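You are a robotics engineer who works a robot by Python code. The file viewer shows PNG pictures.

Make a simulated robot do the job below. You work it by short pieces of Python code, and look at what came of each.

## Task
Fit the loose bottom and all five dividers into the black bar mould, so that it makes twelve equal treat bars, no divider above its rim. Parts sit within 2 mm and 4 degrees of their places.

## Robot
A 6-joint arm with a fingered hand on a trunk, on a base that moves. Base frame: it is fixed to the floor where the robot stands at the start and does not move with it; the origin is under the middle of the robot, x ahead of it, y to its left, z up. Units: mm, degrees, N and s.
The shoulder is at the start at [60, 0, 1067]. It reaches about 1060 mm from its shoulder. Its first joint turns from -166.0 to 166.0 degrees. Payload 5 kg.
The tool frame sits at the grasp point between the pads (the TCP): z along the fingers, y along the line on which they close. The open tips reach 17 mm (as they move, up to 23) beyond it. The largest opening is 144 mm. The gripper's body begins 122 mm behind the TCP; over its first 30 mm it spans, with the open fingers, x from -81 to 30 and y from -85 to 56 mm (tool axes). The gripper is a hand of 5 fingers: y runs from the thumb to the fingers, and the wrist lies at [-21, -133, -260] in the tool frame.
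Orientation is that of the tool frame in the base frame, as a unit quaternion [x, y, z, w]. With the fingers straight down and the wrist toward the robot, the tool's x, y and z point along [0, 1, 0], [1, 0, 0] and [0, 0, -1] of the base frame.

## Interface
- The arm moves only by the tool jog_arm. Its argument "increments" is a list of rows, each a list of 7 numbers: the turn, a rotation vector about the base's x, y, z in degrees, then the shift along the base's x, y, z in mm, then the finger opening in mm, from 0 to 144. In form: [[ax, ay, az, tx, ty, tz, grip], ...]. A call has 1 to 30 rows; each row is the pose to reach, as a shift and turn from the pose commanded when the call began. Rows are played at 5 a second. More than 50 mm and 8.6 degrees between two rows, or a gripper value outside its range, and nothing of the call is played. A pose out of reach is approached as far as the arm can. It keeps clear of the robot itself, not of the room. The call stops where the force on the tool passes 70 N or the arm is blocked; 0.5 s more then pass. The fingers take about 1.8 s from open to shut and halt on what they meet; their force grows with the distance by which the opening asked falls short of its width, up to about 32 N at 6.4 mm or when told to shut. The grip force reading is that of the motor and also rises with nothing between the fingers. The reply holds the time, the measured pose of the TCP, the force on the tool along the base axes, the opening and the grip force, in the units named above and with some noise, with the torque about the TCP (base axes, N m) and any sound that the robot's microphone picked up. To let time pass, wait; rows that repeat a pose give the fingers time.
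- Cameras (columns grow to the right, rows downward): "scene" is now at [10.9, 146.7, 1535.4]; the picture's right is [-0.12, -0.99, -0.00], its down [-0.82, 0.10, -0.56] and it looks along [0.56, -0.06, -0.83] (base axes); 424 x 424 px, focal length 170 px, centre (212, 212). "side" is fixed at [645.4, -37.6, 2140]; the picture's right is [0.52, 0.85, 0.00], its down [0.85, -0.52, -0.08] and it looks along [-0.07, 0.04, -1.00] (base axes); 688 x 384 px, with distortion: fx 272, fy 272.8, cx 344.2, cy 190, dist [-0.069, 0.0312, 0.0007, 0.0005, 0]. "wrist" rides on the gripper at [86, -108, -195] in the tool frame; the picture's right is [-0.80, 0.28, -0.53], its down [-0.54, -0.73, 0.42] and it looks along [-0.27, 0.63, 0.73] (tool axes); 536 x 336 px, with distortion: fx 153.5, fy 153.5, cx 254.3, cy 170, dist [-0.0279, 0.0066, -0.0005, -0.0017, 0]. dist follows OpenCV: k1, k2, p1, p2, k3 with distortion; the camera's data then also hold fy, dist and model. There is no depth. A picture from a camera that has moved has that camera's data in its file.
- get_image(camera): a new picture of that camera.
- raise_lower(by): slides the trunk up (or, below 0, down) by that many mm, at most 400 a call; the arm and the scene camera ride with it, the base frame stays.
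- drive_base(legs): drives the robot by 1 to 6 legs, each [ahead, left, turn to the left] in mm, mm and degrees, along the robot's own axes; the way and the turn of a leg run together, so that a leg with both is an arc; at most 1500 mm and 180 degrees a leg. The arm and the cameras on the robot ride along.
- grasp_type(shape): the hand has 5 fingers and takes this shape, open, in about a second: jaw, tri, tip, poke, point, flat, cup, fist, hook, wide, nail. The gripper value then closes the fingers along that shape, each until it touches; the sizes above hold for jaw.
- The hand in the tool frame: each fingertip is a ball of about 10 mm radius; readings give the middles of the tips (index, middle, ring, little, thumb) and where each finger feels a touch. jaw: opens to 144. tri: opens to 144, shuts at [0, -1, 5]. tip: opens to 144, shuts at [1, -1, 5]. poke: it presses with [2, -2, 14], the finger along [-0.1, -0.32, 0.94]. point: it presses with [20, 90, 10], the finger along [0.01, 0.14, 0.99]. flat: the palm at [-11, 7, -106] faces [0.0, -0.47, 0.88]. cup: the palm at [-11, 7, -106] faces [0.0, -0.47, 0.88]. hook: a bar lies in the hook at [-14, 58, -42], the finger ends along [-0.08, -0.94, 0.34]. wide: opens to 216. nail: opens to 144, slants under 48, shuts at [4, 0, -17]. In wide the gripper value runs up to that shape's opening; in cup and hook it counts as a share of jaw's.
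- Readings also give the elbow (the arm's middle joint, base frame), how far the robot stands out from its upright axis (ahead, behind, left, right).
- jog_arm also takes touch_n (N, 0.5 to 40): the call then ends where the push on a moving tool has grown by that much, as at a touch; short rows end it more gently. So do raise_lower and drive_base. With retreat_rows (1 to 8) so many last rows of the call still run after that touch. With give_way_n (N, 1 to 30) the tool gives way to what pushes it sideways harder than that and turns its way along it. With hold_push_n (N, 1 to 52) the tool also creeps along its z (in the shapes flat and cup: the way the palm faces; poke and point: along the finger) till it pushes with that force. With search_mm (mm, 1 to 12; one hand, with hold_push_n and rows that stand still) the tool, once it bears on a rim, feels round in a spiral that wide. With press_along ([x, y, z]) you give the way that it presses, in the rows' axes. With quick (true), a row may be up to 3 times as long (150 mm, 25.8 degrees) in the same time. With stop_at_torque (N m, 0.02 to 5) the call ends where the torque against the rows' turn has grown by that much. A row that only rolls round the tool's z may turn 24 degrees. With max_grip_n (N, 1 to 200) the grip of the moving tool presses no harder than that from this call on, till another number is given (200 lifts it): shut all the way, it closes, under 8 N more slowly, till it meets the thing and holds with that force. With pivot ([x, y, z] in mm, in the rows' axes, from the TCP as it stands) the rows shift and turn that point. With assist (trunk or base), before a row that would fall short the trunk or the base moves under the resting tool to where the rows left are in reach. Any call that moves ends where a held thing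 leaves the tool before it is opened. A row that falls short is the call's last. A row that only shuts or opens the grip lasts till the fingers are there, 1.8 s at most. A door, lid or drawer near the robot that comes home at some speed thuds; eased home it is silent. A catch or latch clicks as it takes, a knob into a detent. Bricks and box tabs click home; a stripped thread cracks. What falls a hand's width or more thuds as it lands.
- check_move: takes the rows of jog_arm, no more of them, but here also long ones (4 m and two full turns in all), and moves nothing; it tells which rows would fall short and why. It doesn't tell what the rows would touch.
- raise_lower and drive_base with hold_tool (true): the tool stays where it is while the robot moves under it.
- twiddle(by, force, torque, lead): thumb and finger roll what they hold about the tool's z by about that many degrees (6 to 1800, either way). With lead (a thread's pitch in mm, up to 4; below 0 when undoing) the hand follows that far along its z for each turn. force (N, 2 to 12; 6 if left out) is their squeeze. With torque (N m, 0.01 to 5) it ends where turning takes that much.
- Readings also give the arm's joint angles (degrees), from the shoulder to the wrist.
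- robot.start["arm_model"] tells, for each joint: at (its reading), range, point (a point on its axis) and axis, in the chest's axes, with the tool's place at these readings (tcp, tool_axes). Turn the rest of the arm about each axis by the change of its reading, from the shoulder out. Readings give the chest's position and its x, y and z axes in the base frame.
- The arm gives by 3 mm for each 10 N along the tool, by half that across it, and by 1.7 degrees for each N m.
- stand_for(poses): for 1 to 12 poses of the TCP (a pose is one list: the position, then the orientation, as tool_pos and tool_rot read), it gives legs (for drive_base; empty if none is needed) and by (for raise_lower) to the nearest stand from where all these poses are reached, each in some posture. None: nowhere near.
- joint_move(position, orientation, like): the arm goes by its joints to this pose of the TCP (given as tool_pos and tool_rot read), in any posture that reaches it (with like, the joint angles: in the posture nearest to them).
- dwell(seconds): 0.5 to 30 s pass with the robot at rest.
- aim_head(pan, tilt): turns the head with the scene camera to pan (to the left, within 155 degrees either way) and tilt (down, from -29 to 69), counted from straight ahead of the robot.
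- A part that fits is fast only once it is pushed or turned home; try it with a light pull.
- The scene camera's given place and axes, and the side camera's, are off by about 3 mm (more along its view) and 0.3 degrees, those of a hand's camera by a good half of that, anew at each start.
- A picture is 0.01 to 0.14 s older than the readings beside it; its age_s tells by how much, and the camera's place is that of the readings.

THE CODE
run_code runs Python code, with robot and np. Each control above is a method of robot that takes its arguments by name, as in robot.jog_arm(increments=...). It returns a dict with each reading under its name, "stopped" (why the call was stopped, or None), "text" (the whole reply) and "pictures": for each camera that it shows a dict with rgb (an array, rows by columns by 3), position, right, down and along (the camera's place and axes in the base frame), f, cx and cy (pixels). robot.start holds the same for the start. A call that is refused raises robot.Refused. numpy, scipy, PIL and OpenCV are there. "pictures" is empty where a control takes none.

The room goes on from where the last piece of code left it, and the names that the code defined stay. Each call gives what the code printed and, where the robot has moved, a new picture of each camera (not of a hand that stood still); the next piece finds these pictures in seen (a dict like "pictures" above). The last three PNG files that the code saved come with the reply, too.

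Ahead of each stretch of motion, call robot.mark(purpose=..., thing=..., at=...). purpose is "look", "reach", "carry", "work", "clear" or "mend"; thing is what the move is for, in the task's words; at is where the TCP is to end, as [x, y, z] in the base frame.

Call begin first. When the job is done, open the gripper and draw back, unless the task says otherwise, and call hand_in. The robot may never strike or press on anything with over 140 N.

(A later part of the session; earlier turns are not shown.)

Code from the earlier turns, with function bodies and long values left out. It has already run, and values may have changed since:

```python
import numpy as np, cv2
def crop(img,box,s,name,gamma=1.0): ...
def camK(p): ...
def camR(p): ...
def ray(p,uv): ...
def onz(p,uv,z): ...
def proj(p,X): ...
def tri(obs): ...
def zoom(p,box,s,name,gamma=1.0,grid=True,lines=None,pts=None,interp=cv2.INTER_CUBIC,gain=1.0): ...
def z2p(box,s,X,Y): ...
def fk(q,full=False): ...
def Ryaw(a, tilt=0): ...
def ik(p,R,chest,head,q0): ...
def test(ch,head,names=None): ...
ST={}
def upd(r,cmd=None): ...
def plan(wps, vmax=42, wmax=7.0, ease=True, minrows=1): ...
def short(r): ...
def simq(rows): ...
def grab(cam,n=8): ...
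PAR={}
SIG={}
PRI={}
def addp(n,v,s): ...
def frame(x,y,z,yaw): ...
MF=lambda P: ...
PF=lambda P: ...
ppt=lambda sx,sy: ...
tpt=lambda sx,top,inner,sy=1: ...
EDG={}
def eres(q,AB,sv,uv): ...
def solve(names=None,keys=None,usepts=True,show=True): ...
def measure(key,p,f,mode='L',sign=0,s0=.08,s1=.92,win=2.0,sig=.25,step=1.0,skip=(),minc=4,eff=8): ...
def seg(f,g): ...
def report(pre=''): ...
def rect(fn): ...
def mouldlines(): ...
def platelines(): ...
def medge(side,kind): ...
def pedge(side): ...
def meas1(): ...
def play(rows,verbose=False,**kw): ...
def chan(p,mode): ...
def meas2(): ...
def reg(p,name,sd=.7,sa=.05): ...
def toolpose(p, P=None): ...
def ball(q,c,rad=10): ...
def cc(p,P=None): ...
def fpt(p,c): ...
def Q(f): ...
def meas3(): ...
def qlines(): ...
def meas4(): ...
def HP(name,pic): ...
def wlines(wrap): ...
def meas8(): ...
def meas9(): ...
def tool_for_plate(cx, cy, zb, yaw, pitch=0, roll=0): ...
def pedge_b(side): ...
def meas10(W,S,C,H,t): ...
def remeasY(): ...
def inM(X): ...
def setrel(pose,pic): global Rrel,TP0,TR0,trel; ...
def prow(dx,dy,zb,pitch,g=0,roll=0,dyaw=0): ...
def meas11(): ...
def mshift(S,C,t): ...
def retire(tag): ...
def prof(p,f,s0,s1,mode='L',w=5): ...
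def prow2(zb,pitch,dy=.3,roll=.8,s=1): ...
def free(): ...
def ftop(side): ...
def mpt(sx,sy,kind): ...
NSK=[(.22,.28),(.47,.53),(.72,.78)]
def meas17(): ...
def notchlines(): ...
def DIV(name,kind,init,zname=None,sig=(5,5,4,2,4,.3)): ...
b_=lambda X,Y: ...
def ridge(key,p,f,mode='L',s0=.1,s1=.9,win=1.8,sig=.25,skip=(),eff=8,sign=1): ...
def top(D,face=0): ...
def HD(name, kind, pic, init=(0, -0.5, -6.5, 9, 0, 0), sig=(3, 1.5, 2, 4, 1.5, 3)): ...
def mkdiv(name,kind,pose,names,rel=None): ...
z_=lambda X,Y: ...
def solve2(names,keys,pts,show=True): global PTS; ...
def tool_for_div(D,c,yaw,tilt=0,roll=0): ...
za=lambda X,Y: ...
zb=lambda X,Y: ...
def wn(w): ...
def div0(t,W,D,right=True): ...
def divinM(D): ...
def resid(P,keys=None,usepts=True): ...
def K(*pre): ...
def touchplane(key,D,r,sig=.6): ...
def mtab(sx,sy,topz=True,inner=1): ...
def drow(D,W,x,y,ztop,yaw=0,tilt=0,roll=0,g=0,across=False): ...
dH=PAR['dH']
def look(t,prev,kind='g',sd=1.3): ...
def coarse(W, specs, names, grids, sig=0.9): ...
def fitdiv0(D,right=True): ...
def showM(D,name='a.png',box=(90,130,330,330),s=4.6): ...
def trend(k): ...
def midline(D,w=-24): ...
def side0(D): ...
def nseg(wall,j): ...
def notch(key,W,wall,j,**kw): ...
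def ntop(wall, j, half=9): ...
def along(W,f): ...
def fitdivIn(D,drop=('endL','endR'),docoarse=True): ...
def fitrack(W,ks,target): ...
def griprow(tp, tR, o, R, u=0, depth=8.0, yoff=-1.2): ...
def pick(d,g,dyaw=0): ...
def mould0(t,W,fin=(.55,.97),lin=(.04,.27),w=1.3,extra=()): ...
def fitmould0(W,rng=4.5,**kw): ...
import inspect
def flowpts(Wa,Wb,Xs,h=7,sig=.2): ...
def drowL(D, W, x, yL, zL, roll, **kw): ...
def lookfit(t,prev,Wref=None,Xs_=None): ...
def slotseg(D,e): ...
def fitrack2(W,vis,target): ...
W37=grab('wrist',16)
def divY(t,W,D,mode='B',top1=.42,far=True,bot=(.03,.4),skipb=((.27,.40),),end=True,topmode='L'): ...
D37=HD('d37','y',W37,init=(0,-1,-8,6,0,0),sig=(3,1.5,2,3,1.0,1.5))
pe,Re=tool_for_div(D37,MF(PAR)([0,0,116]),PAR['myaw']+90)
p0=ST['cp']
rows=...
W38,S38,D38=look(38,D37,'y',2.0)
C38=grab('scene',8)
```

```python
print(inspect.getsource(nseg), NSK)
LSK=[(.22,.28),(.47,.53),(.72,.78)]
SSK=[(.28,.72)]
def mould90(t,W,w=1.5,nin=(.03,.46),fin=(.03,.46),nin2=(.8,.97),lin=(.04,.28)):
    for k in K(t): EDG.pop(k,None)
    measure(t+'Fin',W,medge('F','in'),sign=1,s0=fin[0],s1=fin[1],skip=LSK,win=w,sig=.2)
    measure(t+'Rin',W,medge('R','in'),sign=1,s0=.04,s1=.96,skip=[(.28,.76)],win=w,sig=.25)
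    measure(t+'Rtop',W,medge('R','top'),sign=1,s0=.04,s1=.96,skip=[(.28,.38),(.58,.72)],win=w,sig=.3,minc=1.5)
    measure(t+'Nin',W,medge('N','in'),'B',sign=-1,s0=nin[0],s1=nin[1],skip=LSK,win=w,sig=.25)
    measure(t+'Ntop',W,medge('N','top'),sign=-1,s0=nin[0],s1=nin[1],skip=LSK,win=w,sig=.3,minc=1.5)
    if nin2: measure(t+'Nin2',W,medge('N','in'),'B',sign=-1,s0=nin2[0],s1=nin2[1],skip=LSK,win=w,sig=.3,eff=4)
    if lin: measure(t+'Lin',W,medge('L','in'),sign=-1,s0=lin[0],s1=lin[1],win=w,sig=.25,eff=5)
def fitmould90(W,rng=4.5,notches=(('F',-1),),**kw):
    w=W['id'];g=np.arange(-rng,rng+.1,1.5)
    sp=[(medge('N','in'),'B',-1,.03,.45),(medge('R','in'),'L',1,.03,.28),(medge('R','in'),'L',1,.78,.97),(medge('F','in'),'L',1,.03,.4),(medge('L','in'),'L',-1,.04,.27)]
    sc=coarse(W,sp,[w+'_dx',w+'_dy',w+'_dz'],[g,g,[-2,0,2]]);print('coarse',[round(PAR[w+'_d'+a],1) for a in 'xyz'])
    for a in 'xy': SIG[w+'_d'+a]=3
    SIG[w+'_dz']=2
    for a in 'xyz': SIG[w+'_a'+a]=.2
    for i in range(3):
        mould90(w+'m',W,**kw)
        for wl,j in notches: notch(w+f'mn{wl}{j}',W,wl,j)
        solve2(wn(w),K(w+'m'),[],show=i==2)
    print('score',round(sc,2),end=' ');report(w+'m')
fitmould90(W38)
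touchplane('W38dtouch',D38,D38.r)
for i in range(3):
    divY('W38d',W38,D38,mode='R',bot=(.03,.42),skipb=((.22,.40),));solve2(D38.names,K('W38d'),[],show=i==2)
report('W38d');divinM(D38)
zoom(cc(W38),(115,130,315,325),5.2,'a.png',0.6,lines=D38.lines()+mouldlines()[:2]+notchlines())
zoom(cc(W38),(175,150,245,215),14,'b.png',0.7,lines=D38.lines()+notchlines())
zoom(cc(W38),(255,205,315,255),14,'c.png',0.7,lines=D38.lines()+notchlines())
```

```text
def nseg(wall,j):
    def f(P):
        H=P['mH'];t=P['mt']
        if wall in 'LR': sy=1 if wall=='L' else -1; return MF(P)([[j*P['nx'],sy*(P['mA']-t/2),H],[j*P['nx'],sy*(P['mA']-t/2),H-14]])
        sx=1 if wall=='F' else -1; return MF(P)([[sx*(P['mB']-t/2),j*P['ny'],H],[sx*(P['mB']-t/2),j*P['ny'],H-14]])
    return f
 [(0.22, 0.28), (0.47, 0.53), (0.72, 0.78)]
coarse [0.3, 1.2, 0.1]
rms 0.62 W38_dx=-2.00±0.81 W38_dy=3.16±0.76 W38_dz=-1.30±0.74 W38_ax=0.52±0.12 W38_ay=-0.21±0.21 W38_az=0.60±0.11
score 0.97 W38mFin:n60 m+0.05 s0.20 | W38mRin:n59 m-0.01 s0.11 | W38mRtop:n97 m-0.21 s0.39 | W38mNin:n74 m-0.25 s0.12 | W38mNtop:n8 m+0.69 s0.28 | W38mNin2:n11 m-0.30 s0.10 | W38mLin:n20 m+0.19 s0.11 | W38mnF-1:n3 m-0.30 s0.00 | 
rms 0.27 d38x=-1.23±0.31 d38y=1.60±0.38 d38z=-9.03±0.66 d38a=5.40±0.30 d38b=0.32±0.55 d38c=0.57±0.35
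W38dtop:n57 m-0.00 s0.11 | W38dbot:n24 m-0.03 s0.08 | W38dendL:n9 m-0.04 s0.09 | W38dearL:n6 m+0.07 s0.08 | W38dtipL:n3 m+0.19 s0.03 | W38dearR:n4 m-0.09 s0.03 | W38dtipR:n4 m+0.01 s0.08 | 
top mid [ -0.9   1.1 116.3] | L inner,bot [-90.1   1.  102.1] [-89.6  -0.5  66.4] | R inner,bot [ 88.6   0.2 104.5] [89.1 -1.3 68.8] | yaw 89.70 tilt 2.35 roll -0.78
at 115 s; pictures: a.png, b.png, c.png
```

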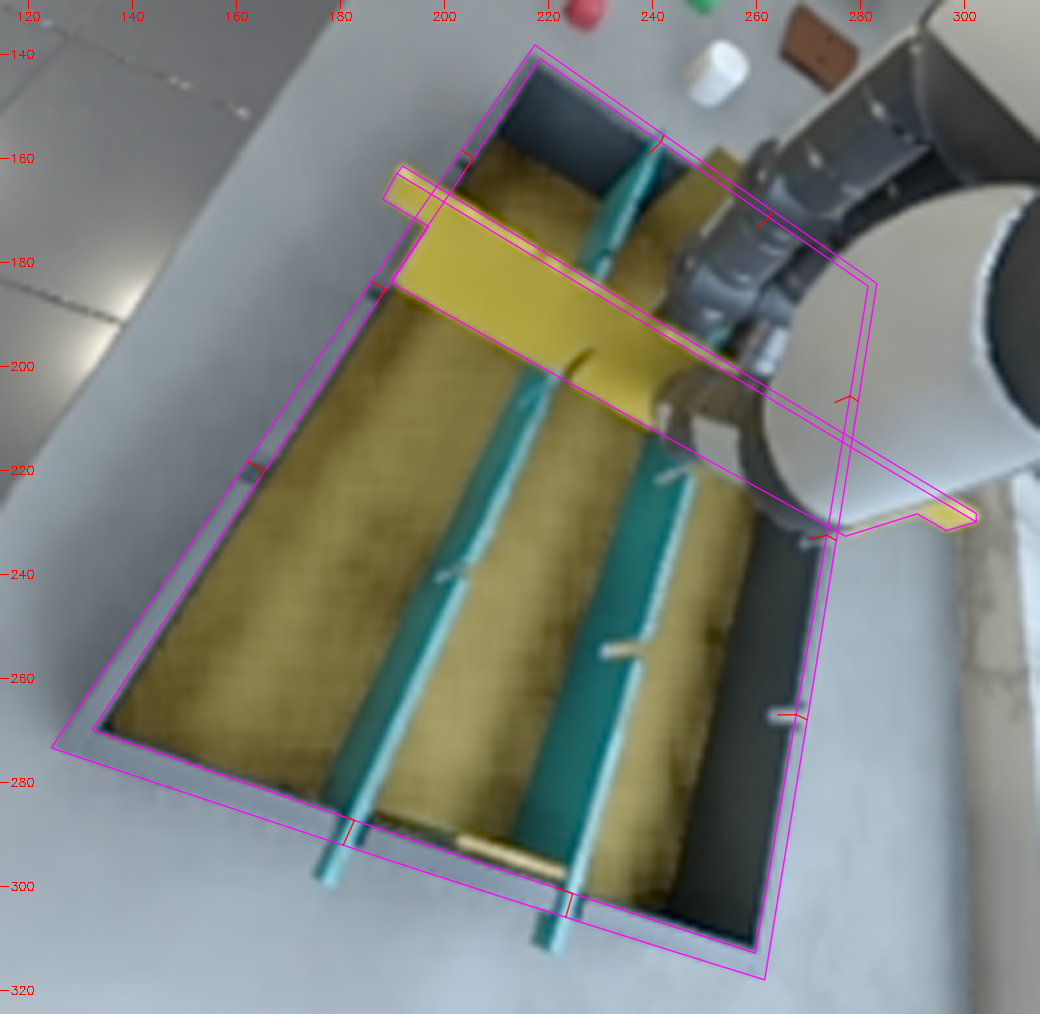

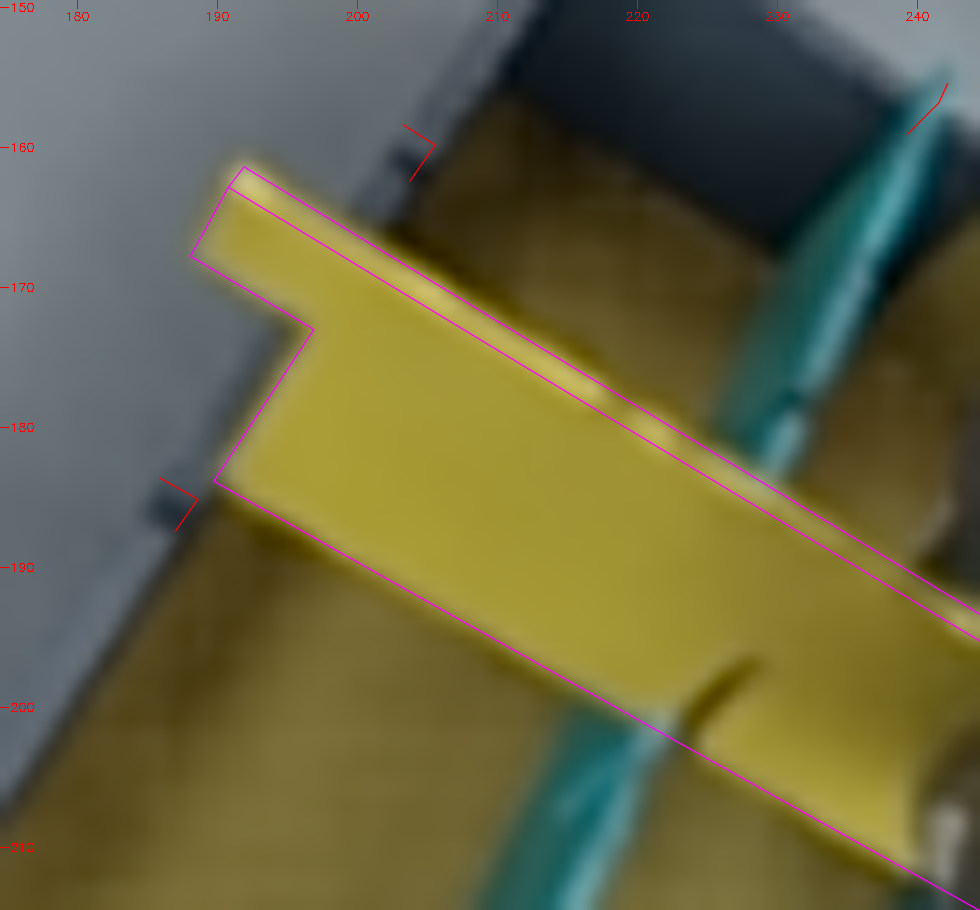

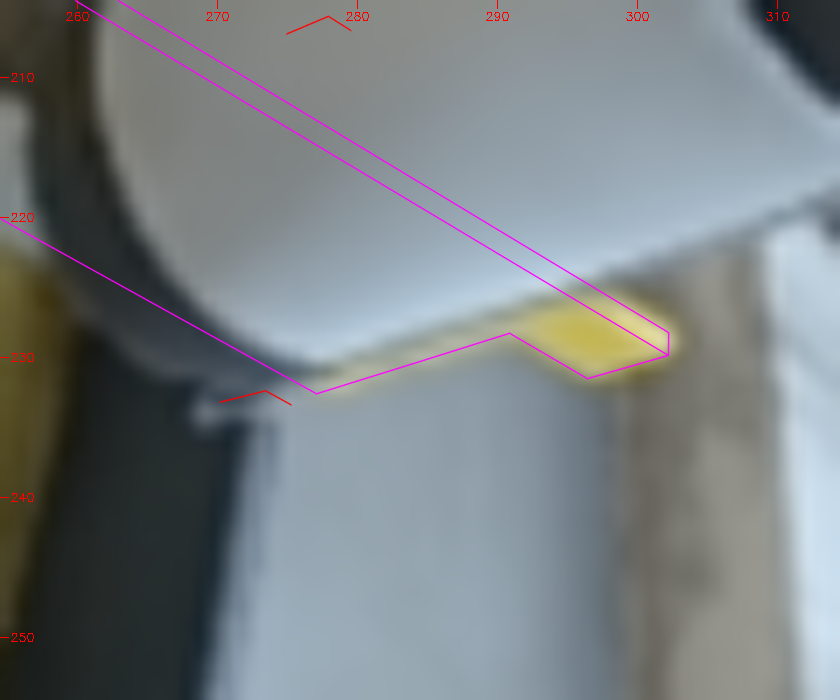

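```python
zoom(cc(W38),(115,200,205,305),10,'a.png',0.6,lines=notchlines())
zoom(cc(W38),(195,210,285,325),9,'b.png',0.6,lines=notchlines())
for k in K('W38m'):
    p,f,S,U,sg=EDG[k]; print(k,len(S))
```

```text
W38mFin 60
W38mRin 59
W38mRtop 97
W38mNin 74
W38mNtop 8
W38mNin2 11
W38mLin 20
W38mnF-1 3
at 115 s; pictures: a.png, b.png
```

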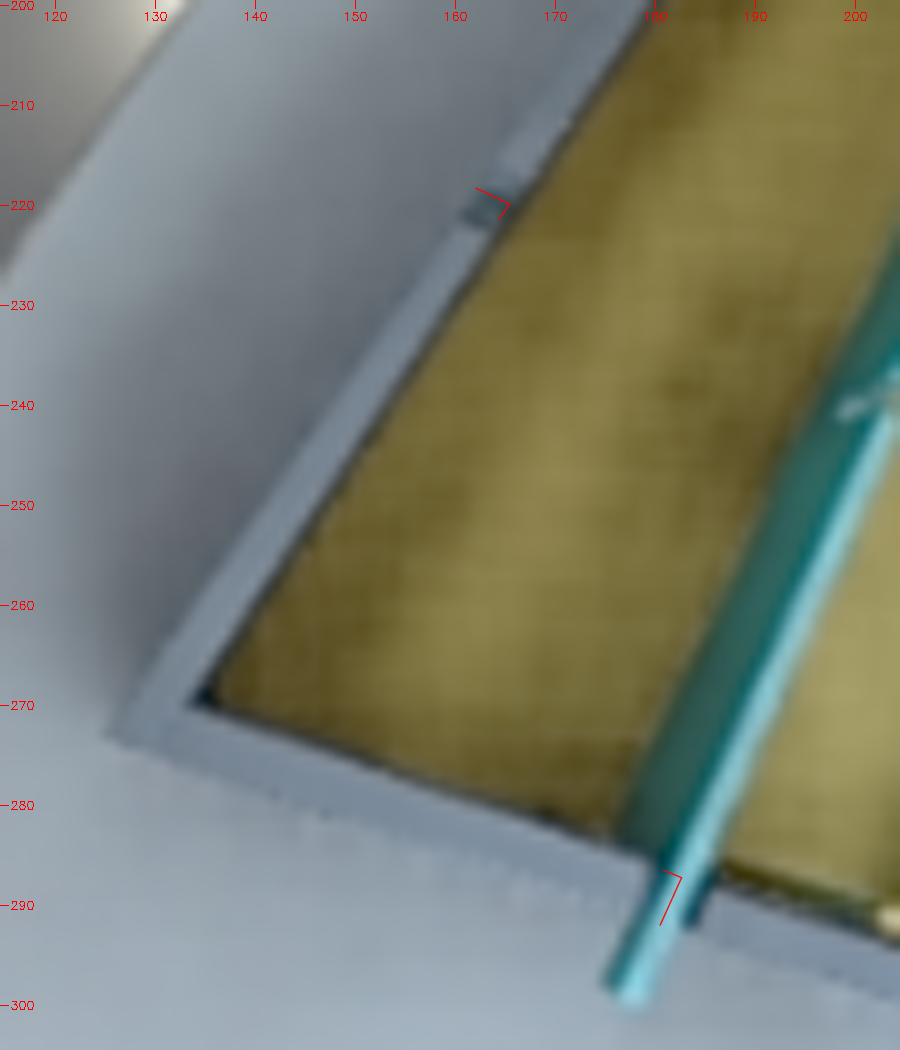

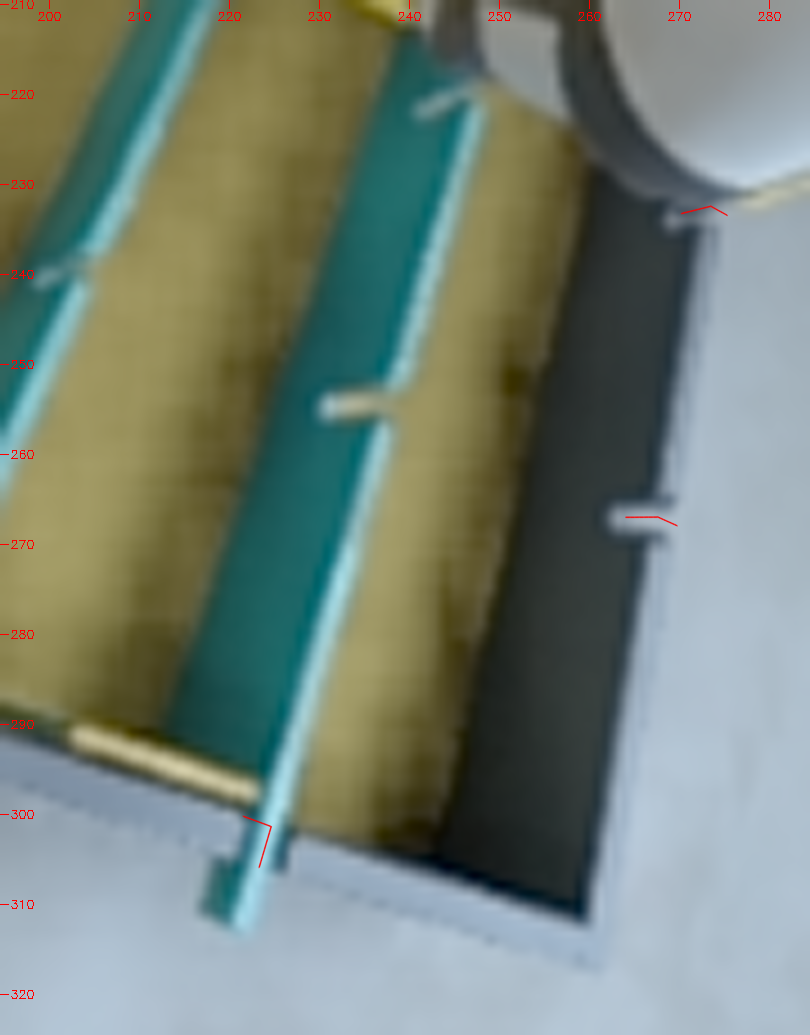

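```python
def gtop(sx): return lambda P:MF(P)([[sx*30,-132,P['mH']],[sx*30,132,P['mH']]])
def gslot(sx,j): return lambda P:MF(P)([[sx*30,j*60,P['mH']],[sx*30,j*60,P['mH']-25]])
def mould90(t,W,w=1.5,nin=(.03,.46),fin=(.03,.46),nin2=(.8,.97),lin=(.04,.28),g1=.46,gs=((1,-1),)):
    for k in K(t): EDG.pop(k,None)
    measure(t+'Fin',W,medge('F','in'),sign=1,s0=fin[0],s1=fin[1],skip=LSK,win=w,sig=.2)
    measure(t+'Rin',W,medge('R','in'),sign=1,s0=.04,s1=.96,skip=[(.28,.76)],win=w,sig=.25)
    measure(t+'Rtop',W,medge('R','top'),sign=1,s0=.04,s1=.96,skip=[(.28,.38),(.58,.72)],win=w,sig=.5,minc=1.5)
    measure(t+'Nin',W,medge('N','in'),'B',sign=-1,s0=nin[0],s1=nin[1],skip=LSK,win=w,sig=.3)
    if nin2: measure(t+'Nin2',W,medge('N','in'),'B',sign=-1,s0=nin2[0],s1=nin2[1],skip=LSK,win=w,sig=.3,eff=4)
    if lin: measure(t+'Lin',W,medge('L','in'),sign=-1,s0=lin[0],s1=lin[1],win=w,sig=.25,eff=5)
    for sx in(-1,1): ridge(t+f'g{sx}',W,gtop(sx),'B',s0=.07,s1=g1,skip=[(.245,.3)],sig=.25,eff=3)
    for sx,j in gs: ridge(t+f'gs{sx}{j}',W,gslot(sx,j),'R',s0=.35,s1=.9,sig=.3,eff=2)
for k in K('W38m'): EDG.pop(k)
fitmould90(W38,rng=1.5,gs=((1,-1),(1,0),(-1,-1)));divinM(D38)
def sideY(D,S=None,segs=((.0,.2),(.78,1.))):
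    S=S or D.S;t=D.pic['id']
    for i,(a,b) in enumerate(segs): measure(t+f'sS{i}',S,top(D,1),'Y',s0=a+.03,s1=b-.03,win=1.5,sig=.15,eff=3,step=.7)
sideY(D38);report('W38s')
zoom(cc(W38),(115,130,315,325),5.2,'a.png',0.6,lines=D38.lines()+mouldlines()[:2]+notchlines())
zoom(cc(S38),(390,100,440,160),16,'b.png',0.7,lines=D38.lines()+mouldlines()[:1])
zoom(cc(C38),(80,195,150,260),14,'c.png',0.7,lines=D38.lines()+mouldlines()[:1]+notchlines())
```

```text
coarse [-2.7, 3.1, 0.4]
rms 0.35 W38_dx=-1.99±0.65 W38_dy=3.67±0.67 W38_dz=-0.60±0.60 W38_ax=0.62±0.11 W38_ay=-0.10±0.16 W38_az=0.58±0.10
score 0.97 W38mFin:n60 m+0.03 s0.22 | W38mRin:n59 m-0.07 s0.12 | W38mRtop:n97 m-0.30 s0.40 | W38mNin:n74 m-0.11 s0.11 | W38mNin2:n13 m-0.19 s0.10 | W38mLin:n20 m+0.22 s0.11 | W38mg-1:n68 m-0.00 s0.10 | W38mg1:n63 m+0.30 s0.12 | W38mgs1-1:n3 m+0.00 s0.05 | W38mgs10:n4 m-0.10 s0.07 | W38mgs-1-1:n3 m-0.10 s0.09 | W38mnF-1:n3 m-0.30 s0.00 | 
top mid [ -1.    1.2 116.7] | L inner,bot [-90.2   1.1 102.5] [-89.8  -0.5  66.8] | R inner,bot [ 88.5   0.2 104.7] [88.9 -1.4 69.1] | yaw 89.69 tilt 2.47 roll -0.72
W38sS0:n8 m-0.01 s0.17 | W38sS1:n10 m+0.06 s0.21 |
at 115 s; pictures: a.png, b.png, c.png
```

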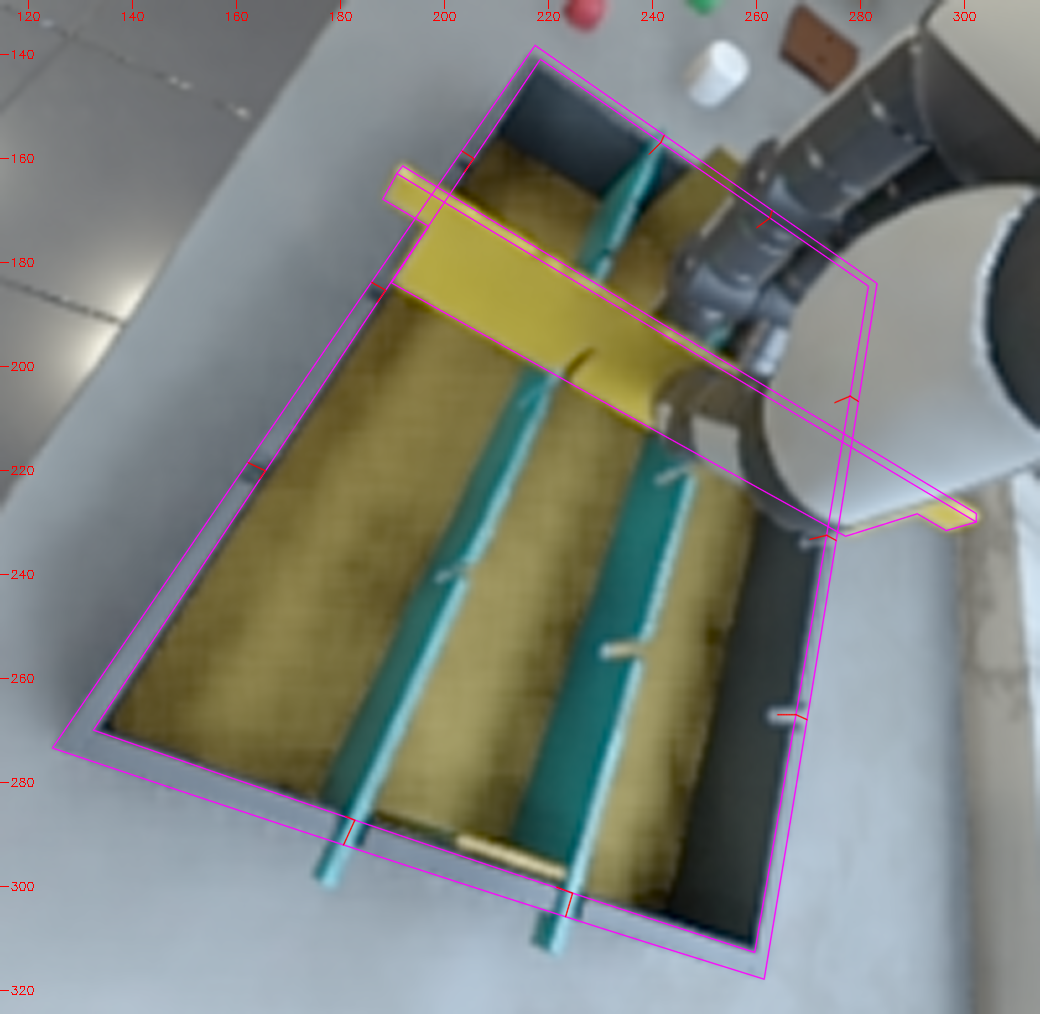

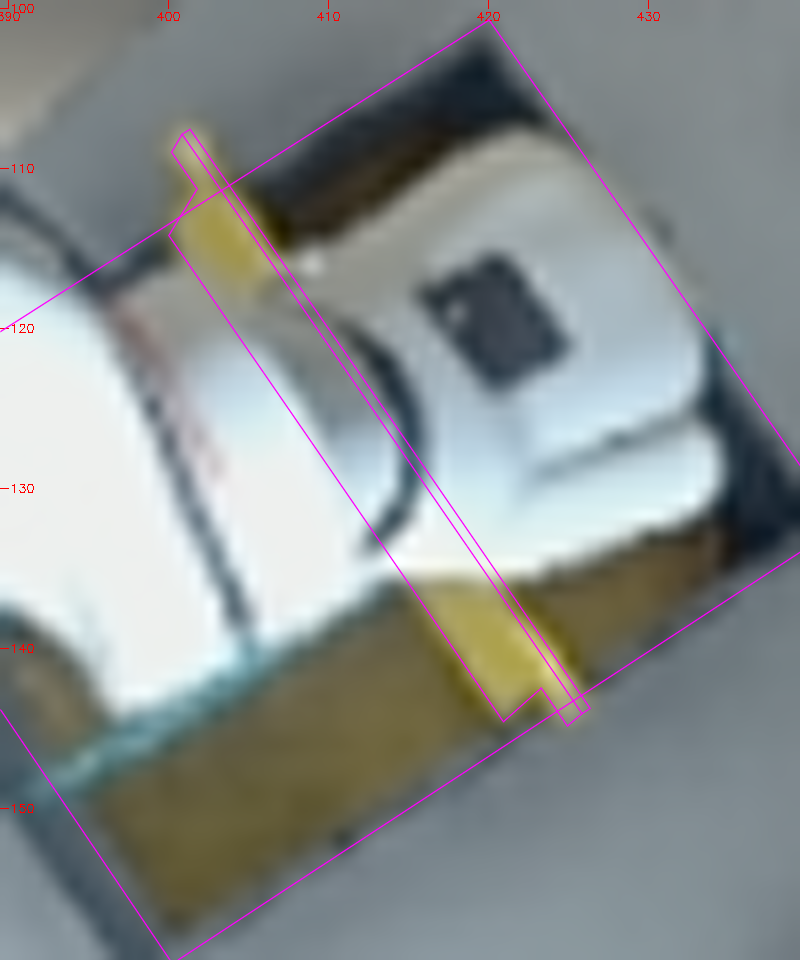

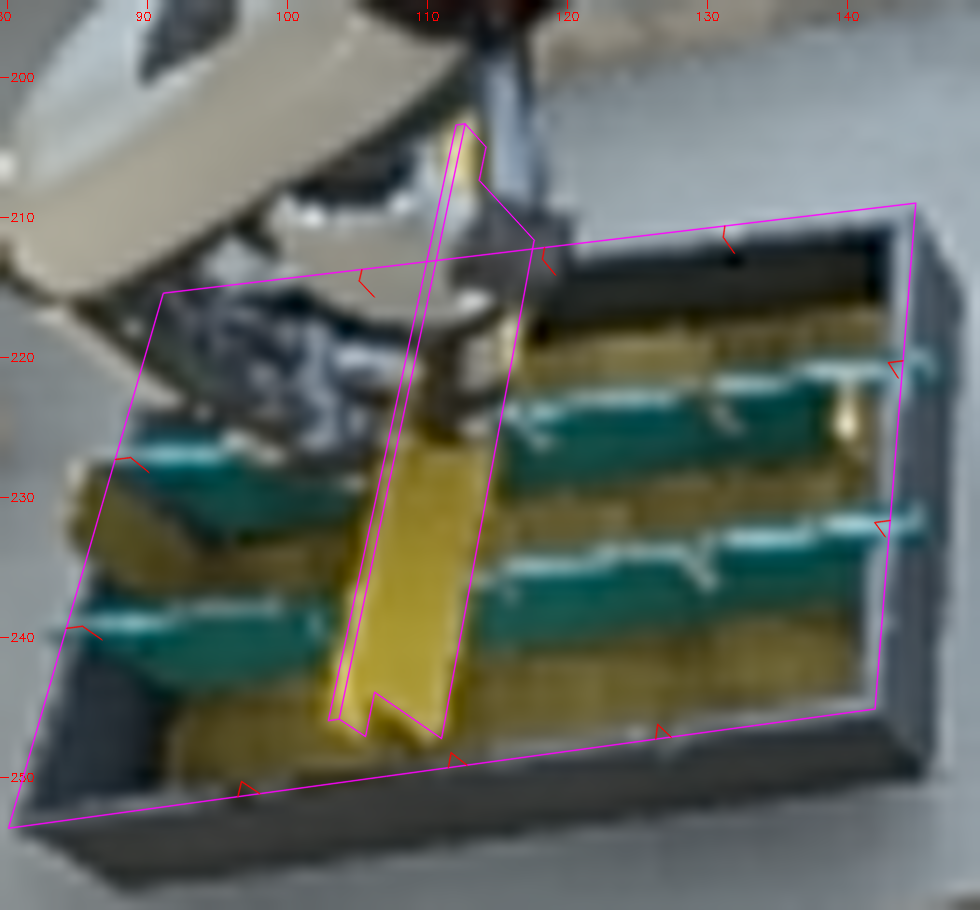

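```python
def yrow(D,W,y,xL,zL,roll,**kw):
    L=PAR['yL'];s,c=np.sin(np.radians(roll)),np.cos(np.radians(roll))
    return drow(D,W,xL+L*c+dH*s,y,zL-L*s+dH*c,roll=roll,across=True,**kw)
rows=[yrow(D38,W38,0,-88.6,zL,ro,tilt=ti) for zL,ro,ti in[(64.5,-1.8,1.0),(61,-2.6,0),(56,-2.6,0),(51,-2.6,0),(46,-2.6,0),(41.5,-2.6,0),(38,-2.6,0)]]
print(np.round(rows,2))
r=play(rows,verbose=True,touch_n=4)
W39,S39,D39=look(39,D38,'y',2.0)
for a in 'xyz': PAR['W39_a'+a]=PRI['W39_a'+a]=PAR['W38_a'+a]
fitmould90(W39,rng=3,gs=((1,-1),(-1,-1)),nin=(.03,.44),fin=(.03,.42),g1=.44)
touchplane('W39dtouch',D39,D39.r)
for i in range(3):
    divY('W39d',W39,D39,mode='R',bot=(.03,.42),skipb=((.22,.40),));solve2(D39.names,K('W39d'),[],show=i==2)
report('W39d');divinM(D39);sideY(D39);report('W39s')
zoom(cc(W39),(115,120,325,335),4.8,'a.png',0.6,lines=D39.lines()+mouldlines()[:2]+notchlines())
zoom(cc(W39),(175,150,245,215),14,'b.png',0.7,lines=D39.lines()+notchlines())
zoom(cc(W39),(255,205,315,255),14,'c.png',0.7,lines=D39.lines()+notchlines())
```

```text
[[  1.51  -1.03   0.32   0.43  -0.95  -0.67   0.  ]
 [  2.54  -1.79   0.35  -0.17  -0.81  -2.98   0.  ]
 [  2.54  -1.79   0.35  -0.17  -0.81  -7.98   0.  ]
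 [  2.54  -1.79   0.35  -0.17  -0.81 -12.98   0.  ]
 [  2.54  -1.79   0.35  -0.17  -0.81 -17.98   0.  ]
 [  2.54  -1.79   0.35  -0.17  -0.81 -22.48   0.  ]
 [  2.54  -1.79   0.35  -0.17  -0.81 -25.98   0.  ]]
clock: 116.3
tool_pos: [476.5, 440.4, 883.5]
tool_rot: [-0.019, 0.998, 0.053, 0.018]
ft_force: [-0.6, -0.2, -0.6]
torque: [-0.03, 0.01, 0.02]
finger_gap: 0.0
gripper_force: 13.6
shape: tri
fingertips: [[12.4, 8.6, 6.4], [-13.0, 9.4, 4.6], [-36.5, -6.2, -93.1], [-53.1, -7.7, -100.3], [-0.3, -10.4, 3.7]]
touch: [[12.1, 2.5, 5.3], [-13.1, 2.2, 4.3], -, -, [0.1, -0.9, 4.3]]
joint angles: [-44.8, 26.1, 0.0, 104.6, 54.2, 37.6, -108.5]
elbow: [251.2, 42.8, 1365.2]
joints allow a turn about the tool's z of: [30.0, -80.0]
trunk travel left (down, up): [-476.0, 114.0]
robot x, y, heading: [59.9, -92.4, 0.2]
stands out: [501.0, 319.0, 597.0, 319.0]
chest position: [61.2, -92.7, 1066.0]
chest axes: [[1.0, 0.0031, -0.0007], [-0.0031, 1.0, -0.0017], [0.0007, 0.0017, 1.0]]
head pan, tilt: [-6.6, 55.8]
coarse [-2.5, 2.8, 1.1]
rms 0.43 W39_dx=-1.46±0.46 W39_dy=2.53±0.45 W39_dz=-0.92±0.53 W39_ax=0.41±0.09 W39_ay=-0.09±0.14 W39_az=0.57±0.08
score 0.96 W39mFin:n59 m-0.06 s0.27 | W39mRin:n65 m+0.11 s0.12 | W39mRtop:n50 m-1.06 s0.33 | W39mNin:n78 m-0.10 s0.16 | W39mNin2:n13 m-0.13 s0.06 | W39mLin:n21 m+0.08 s0.09 | W39mg-1:n70 m+0.00 s0.12 | W39mg1:n65 m+0.50 s0.14 | W39mgs1-1:n5 m-0.11 s0.11 | W39mgs-1-1:n4 m-0.11 s0.35 | W39mnF-1:n3 m-0.20 s0.09 | 
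rms 0.43 d39x=-1.12±0.33 d39y=1.90±0.38 d39z=-8.52±0.64 d39a=5.26±0.31 d39b=-0.46±0.58 d39c=0.12±0.36
W39dtop:n57 m+0.00 s0.16 | W39dbot:n24 m+0.01 s0.11 | W39dendL:n8 m-0.18 s0.44 | W39dearL:n6 m+0.10 s0.06 | W39dtipL:n3 m+0.12 s0.03 | W39dearR:n4 m-0.02 s0.02 | W39dtipR:n4 m-0.07 s0.07 | 
top mid [-2.2 -0.1 89.1] | L inner,bot [-90.6   0.2  70.9] [-88.6   0.4  35.3] | R inner,bot [87.8 -0.4 81.1] [89.8 -0.2 45.5] | yaw 89.83 tilt -0.23 roll -3.27
W39sS0:n8 m-0.04 s0.37 | W39sS1:n9 m+0.05 s0.07 |
at 116 s; pictures: scene, wrist, side, a.png, b.png, c.png
```

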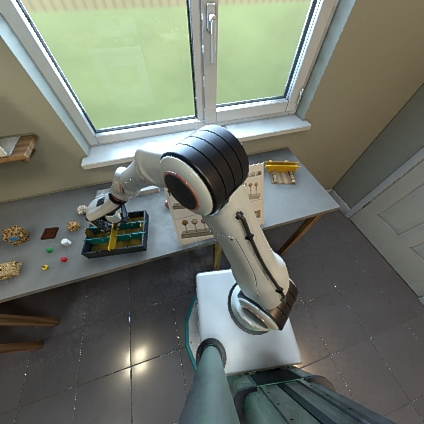

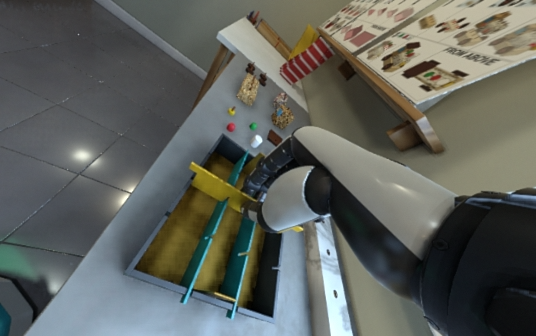

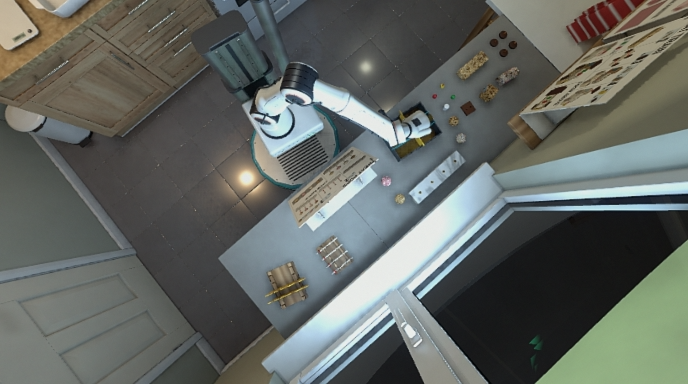

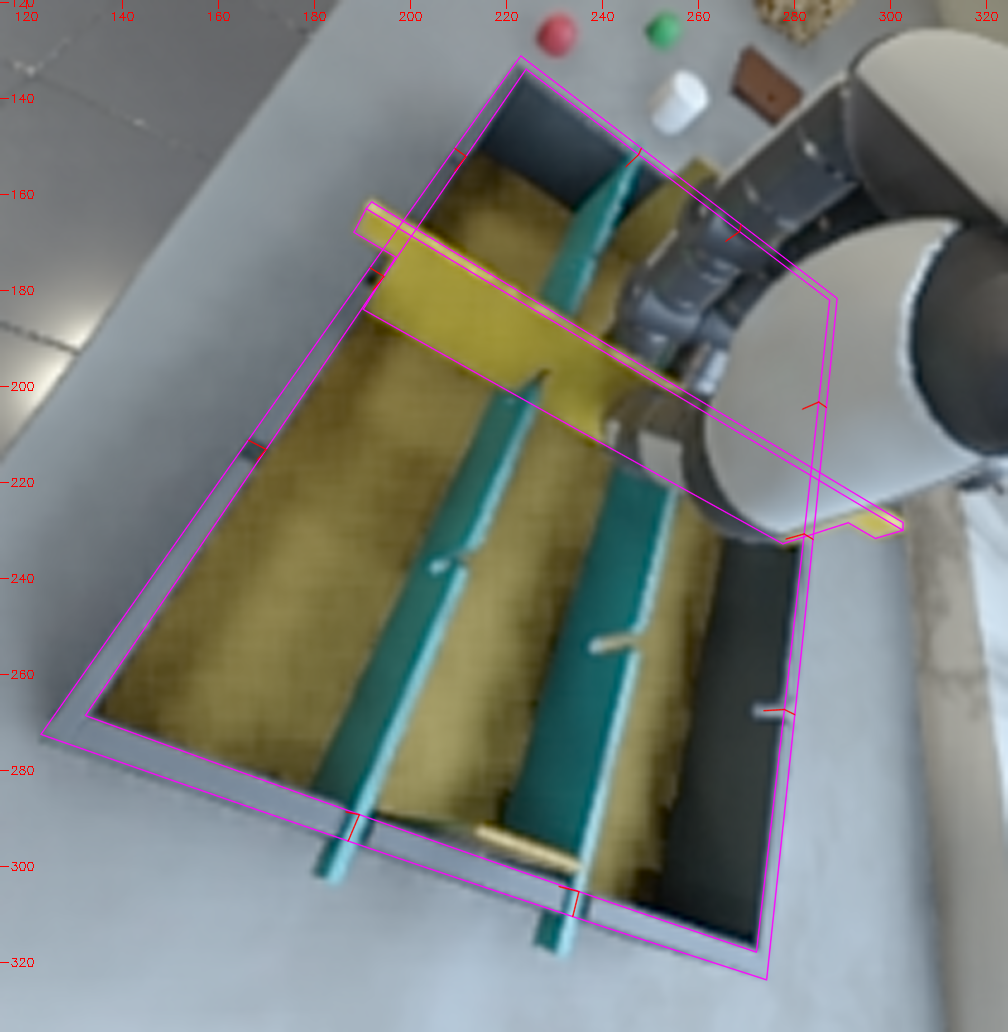

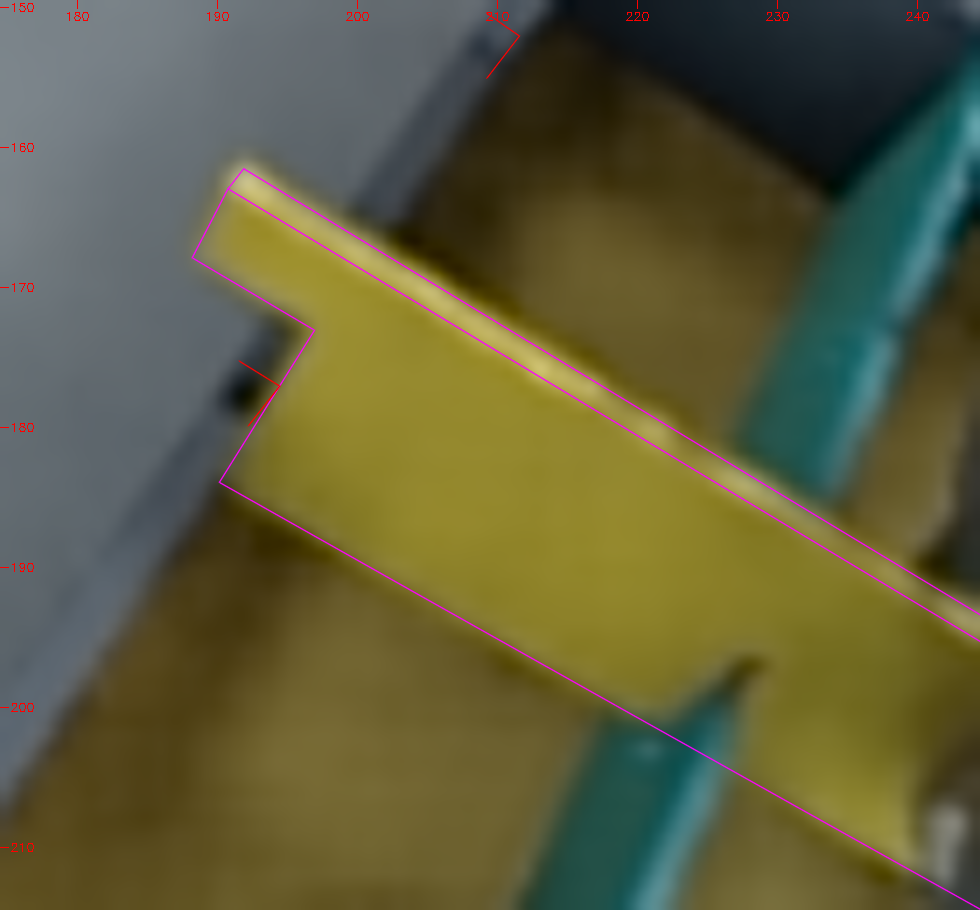

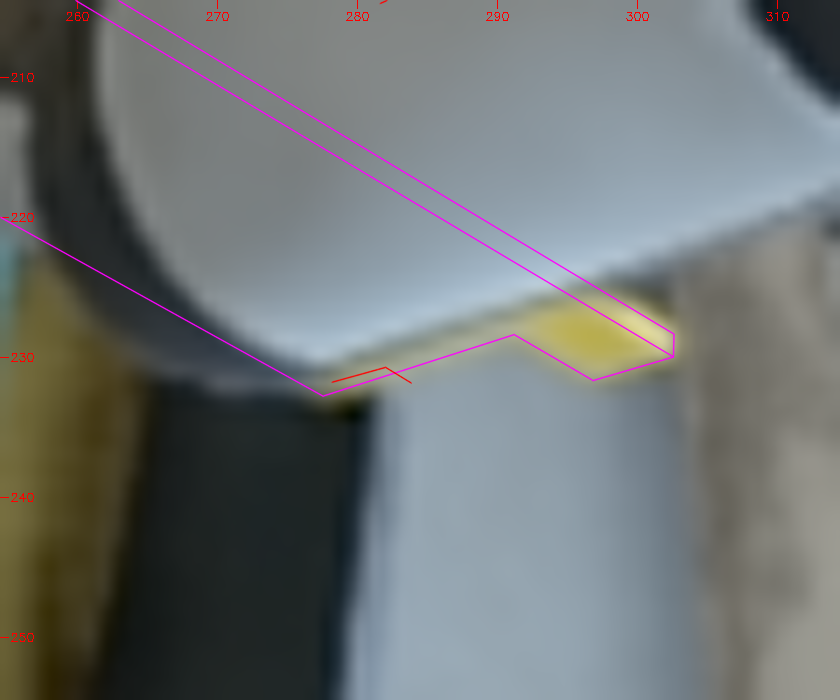

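```python
PAR['d39b']=0.0;PAR['d39c']=0.35;divinM(D39)
rows=[yrow(D39,W39,0,xL,zL,ro) for xL,zL,ro in[(-89.7,36.3,-2.6),(-90.0,35.5,-1.7),(-89.9,33.5,-.7),(-89.7,30,-.1),(-89.5,25,0),(-89.4,20,0),(-89.4,15.5,0),(-89.4,11.5,0),(-89.4,9,0),(-89.4,7,0),(-89.4,5,0),(-89.4,3.5,0)]]
print(np.round(rows,2))
r=play(rows,verbose=True,touch_n=3.5)
def lookY(t,prev,**kw):
    W,S,D=look(t,prev,'y',2.0);w=W['id']
    for a in 'xyz': PAR[w+'_a'+a]=PRI[w+'_a'+a]=PAR[prev.pic['id']+'_a'+a]
    fitmould90(W,**kw)
    touchplane(w+'dtouch',D,D.r)
    return W,S,D
def fitY(D,**kw):
    w=D.pic['id']
    for i in range(3):
        divY(w+'d',D.pic,D,**kw);solve2(D.names,K(w+'d'),[],show=i==2)
    report(w+'d');divinM(D)
W40,S40,D40=lookY(40,D39,rng=3,gs=((1,-1),(-1,-1)),nin=(.03,.42),fin=(.03,.4),g1=.42)
fitY(D40,mode='R',bot=None,end=False)
zoom(cc(W40),(115,110,335,335),4.6,'a.png',0.6,lines=D40.lines()+mouldlines()[:2]+notchlines())
zoom(cc(W40),(175,150,245,215),14,'b.png',0.7)
zoom(cc(W40),(255,205,315,255),14,'c.png',0.7)
```

```text
top mid [-2.2 -0.1 89.1] | L inner,bot [-90.8  -0.1  71.7] [-89.  -0.  36.] | R inner,bot [87.7  0.  80.4] [89.5  0.2 44.8] | yaw 90.06 tilt -0.22 roll -2.80
[[ -0.23   0.19  -0.06  -0.51   0.06  -0.02   0.  ]
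 [ -0.26   1.09  -0.06  -0.13   0.08  -2.18   0.  ]
 [ -0.3    2.09  -0.06   0.7    0.11  -5.7    0.  ]
 [ -0.33   2.69  -0.06   1.33   0.14 -10.12   0.  ]
 [ -0.33   2.79  -0.06   1.6    0.15 -15.28   0.  ]
 [ -0.33   2.79  -0.06   1.7    0.15 -20.28   0.  ]
 [ -0.33   2.79  -0.06   1.7    0.15 -24.78   0.  ]
 [ -0.33   2.79  -0.06   1.7    0.15 -28.78   0.  ]
 [ -0.33   2.79  -0.06   1.7    0.15 -31.28   0.  ]
 [ -0.33   2.79  -0.06   1.7    0.15 -33.28   0.  ]
 [ -0.33   2.79  -0.06   1.7    0.15 -35.28   0.  ]
 [ -0.33   2.79  -0.06   1.7    0.15 -36.78   0.  ]]
clock: 118.2
tool_pos: [478.7, 439.9, 867.5]
tool_rot: [-0.017, 0.999, 0.05, -0.003]
ft_force: [1.3, 0.0, -0.4]
torque: [0.04, -0.05, 0.02]
finger_gap: 0.0
gripper_force: 13.6
shape: tri
fingertips: [[12.4, 8.6, 6.4], [-13.0, 9.4, 4.6], [-36.5, -6.2, -93.1], [-53.1, -7.7, -100.3], [-0.3, -10.4, 3.7]]
touch: [[12.9, 1.8, 4.8], [-12.8, 2.4, 5.1], -, -, [-0.2, -0.7, 4.0]]
joint angles: [-44.0, 28.6, 0.0, 103.2, 54.3, 39.5, -109.0]
elbow: [263.8, 48.9, 1359.9]
joints allow a turn about the tool's z of: [30.0, -80.0]
trunk travel left (down, up): [-476.0, 114.0]
robot x, y, heading: [59.9, -92.4, 0.2]
stands out: [508.0, 319.0, 597.0, 319.0]
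chest position: [61.4, -92.7, 1066.0]
chest axes: [[1.0, 0.0032, -0.0009], [-0.0032, 1.0, -0.0018], [0.0009, 0.0018, 1.0]]
head pan, tilt: [-6.6, 55.8]
stopped in row 7: the force on the tool changed by as much as was asked; the commanded pose now lies on the row's line, as far along as the tool got
coarse [-2.1, 2.0, -0.2]
rms 0.47 W40_dx=-0.68±0.54 W40_dy=3.00±0.46 W40_dz=-0.54±0.58 W40_ax=0.49±0.09 W40_ay=0.24±0.17 W40_az=0.41±0.09
score 0.96 W40mFin:n58 m-0.08 s0.33 | W40mRin:n70 m+0.14 s0.13 | W40mRtop:n55 m-1.09 s0.28 | W40mNin:n77 m-0.22 s0.15 | W40mNin2:n14 m-0.04 s0.07 | W40mLin:n21 m+0.11 s0.10 | W40mg-1:n69 m+0.30 s0.13 | W40mg1:n64 m+0.40 s0.22 | W40mgs1-1:n5 m+0.00 s0.10 | W40mgs-1-1:n4 m-0.15 s0.22 | W40mnF-1:n3 m-0.30 s0.08 | 
rms 0.22 d40x=-1.61±0.36 d40y=1.94±0.40 d40z=-8.64±0.66 d40a=4.77±1.04 d40b=-0.57±0.63 d40c=1.03±0.38
W40dtop:n57 m-0.00 s0.10 | W40dearL:n6 m+0.03 s0.05 | W40dtipL:n3 m+0.01 s0.05 | W40dearR:n4 m-0.06 s0.05 | W40dtipR:n4 m+0.06 s0.27 | 
top mid [-0.2 -0.5 73.9] | L inner,bot [-89.4  -1.5  59.7] [-88.9  -1.3  24. ] | R inner,bot [89.3  0.7 62. ] [89.7  0.9 26.3] | yaw 90.71 tilt -0.37 roll -0.73
at 118 s; pictures: scene, wrist, side, a.png, b.png, c.png
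```

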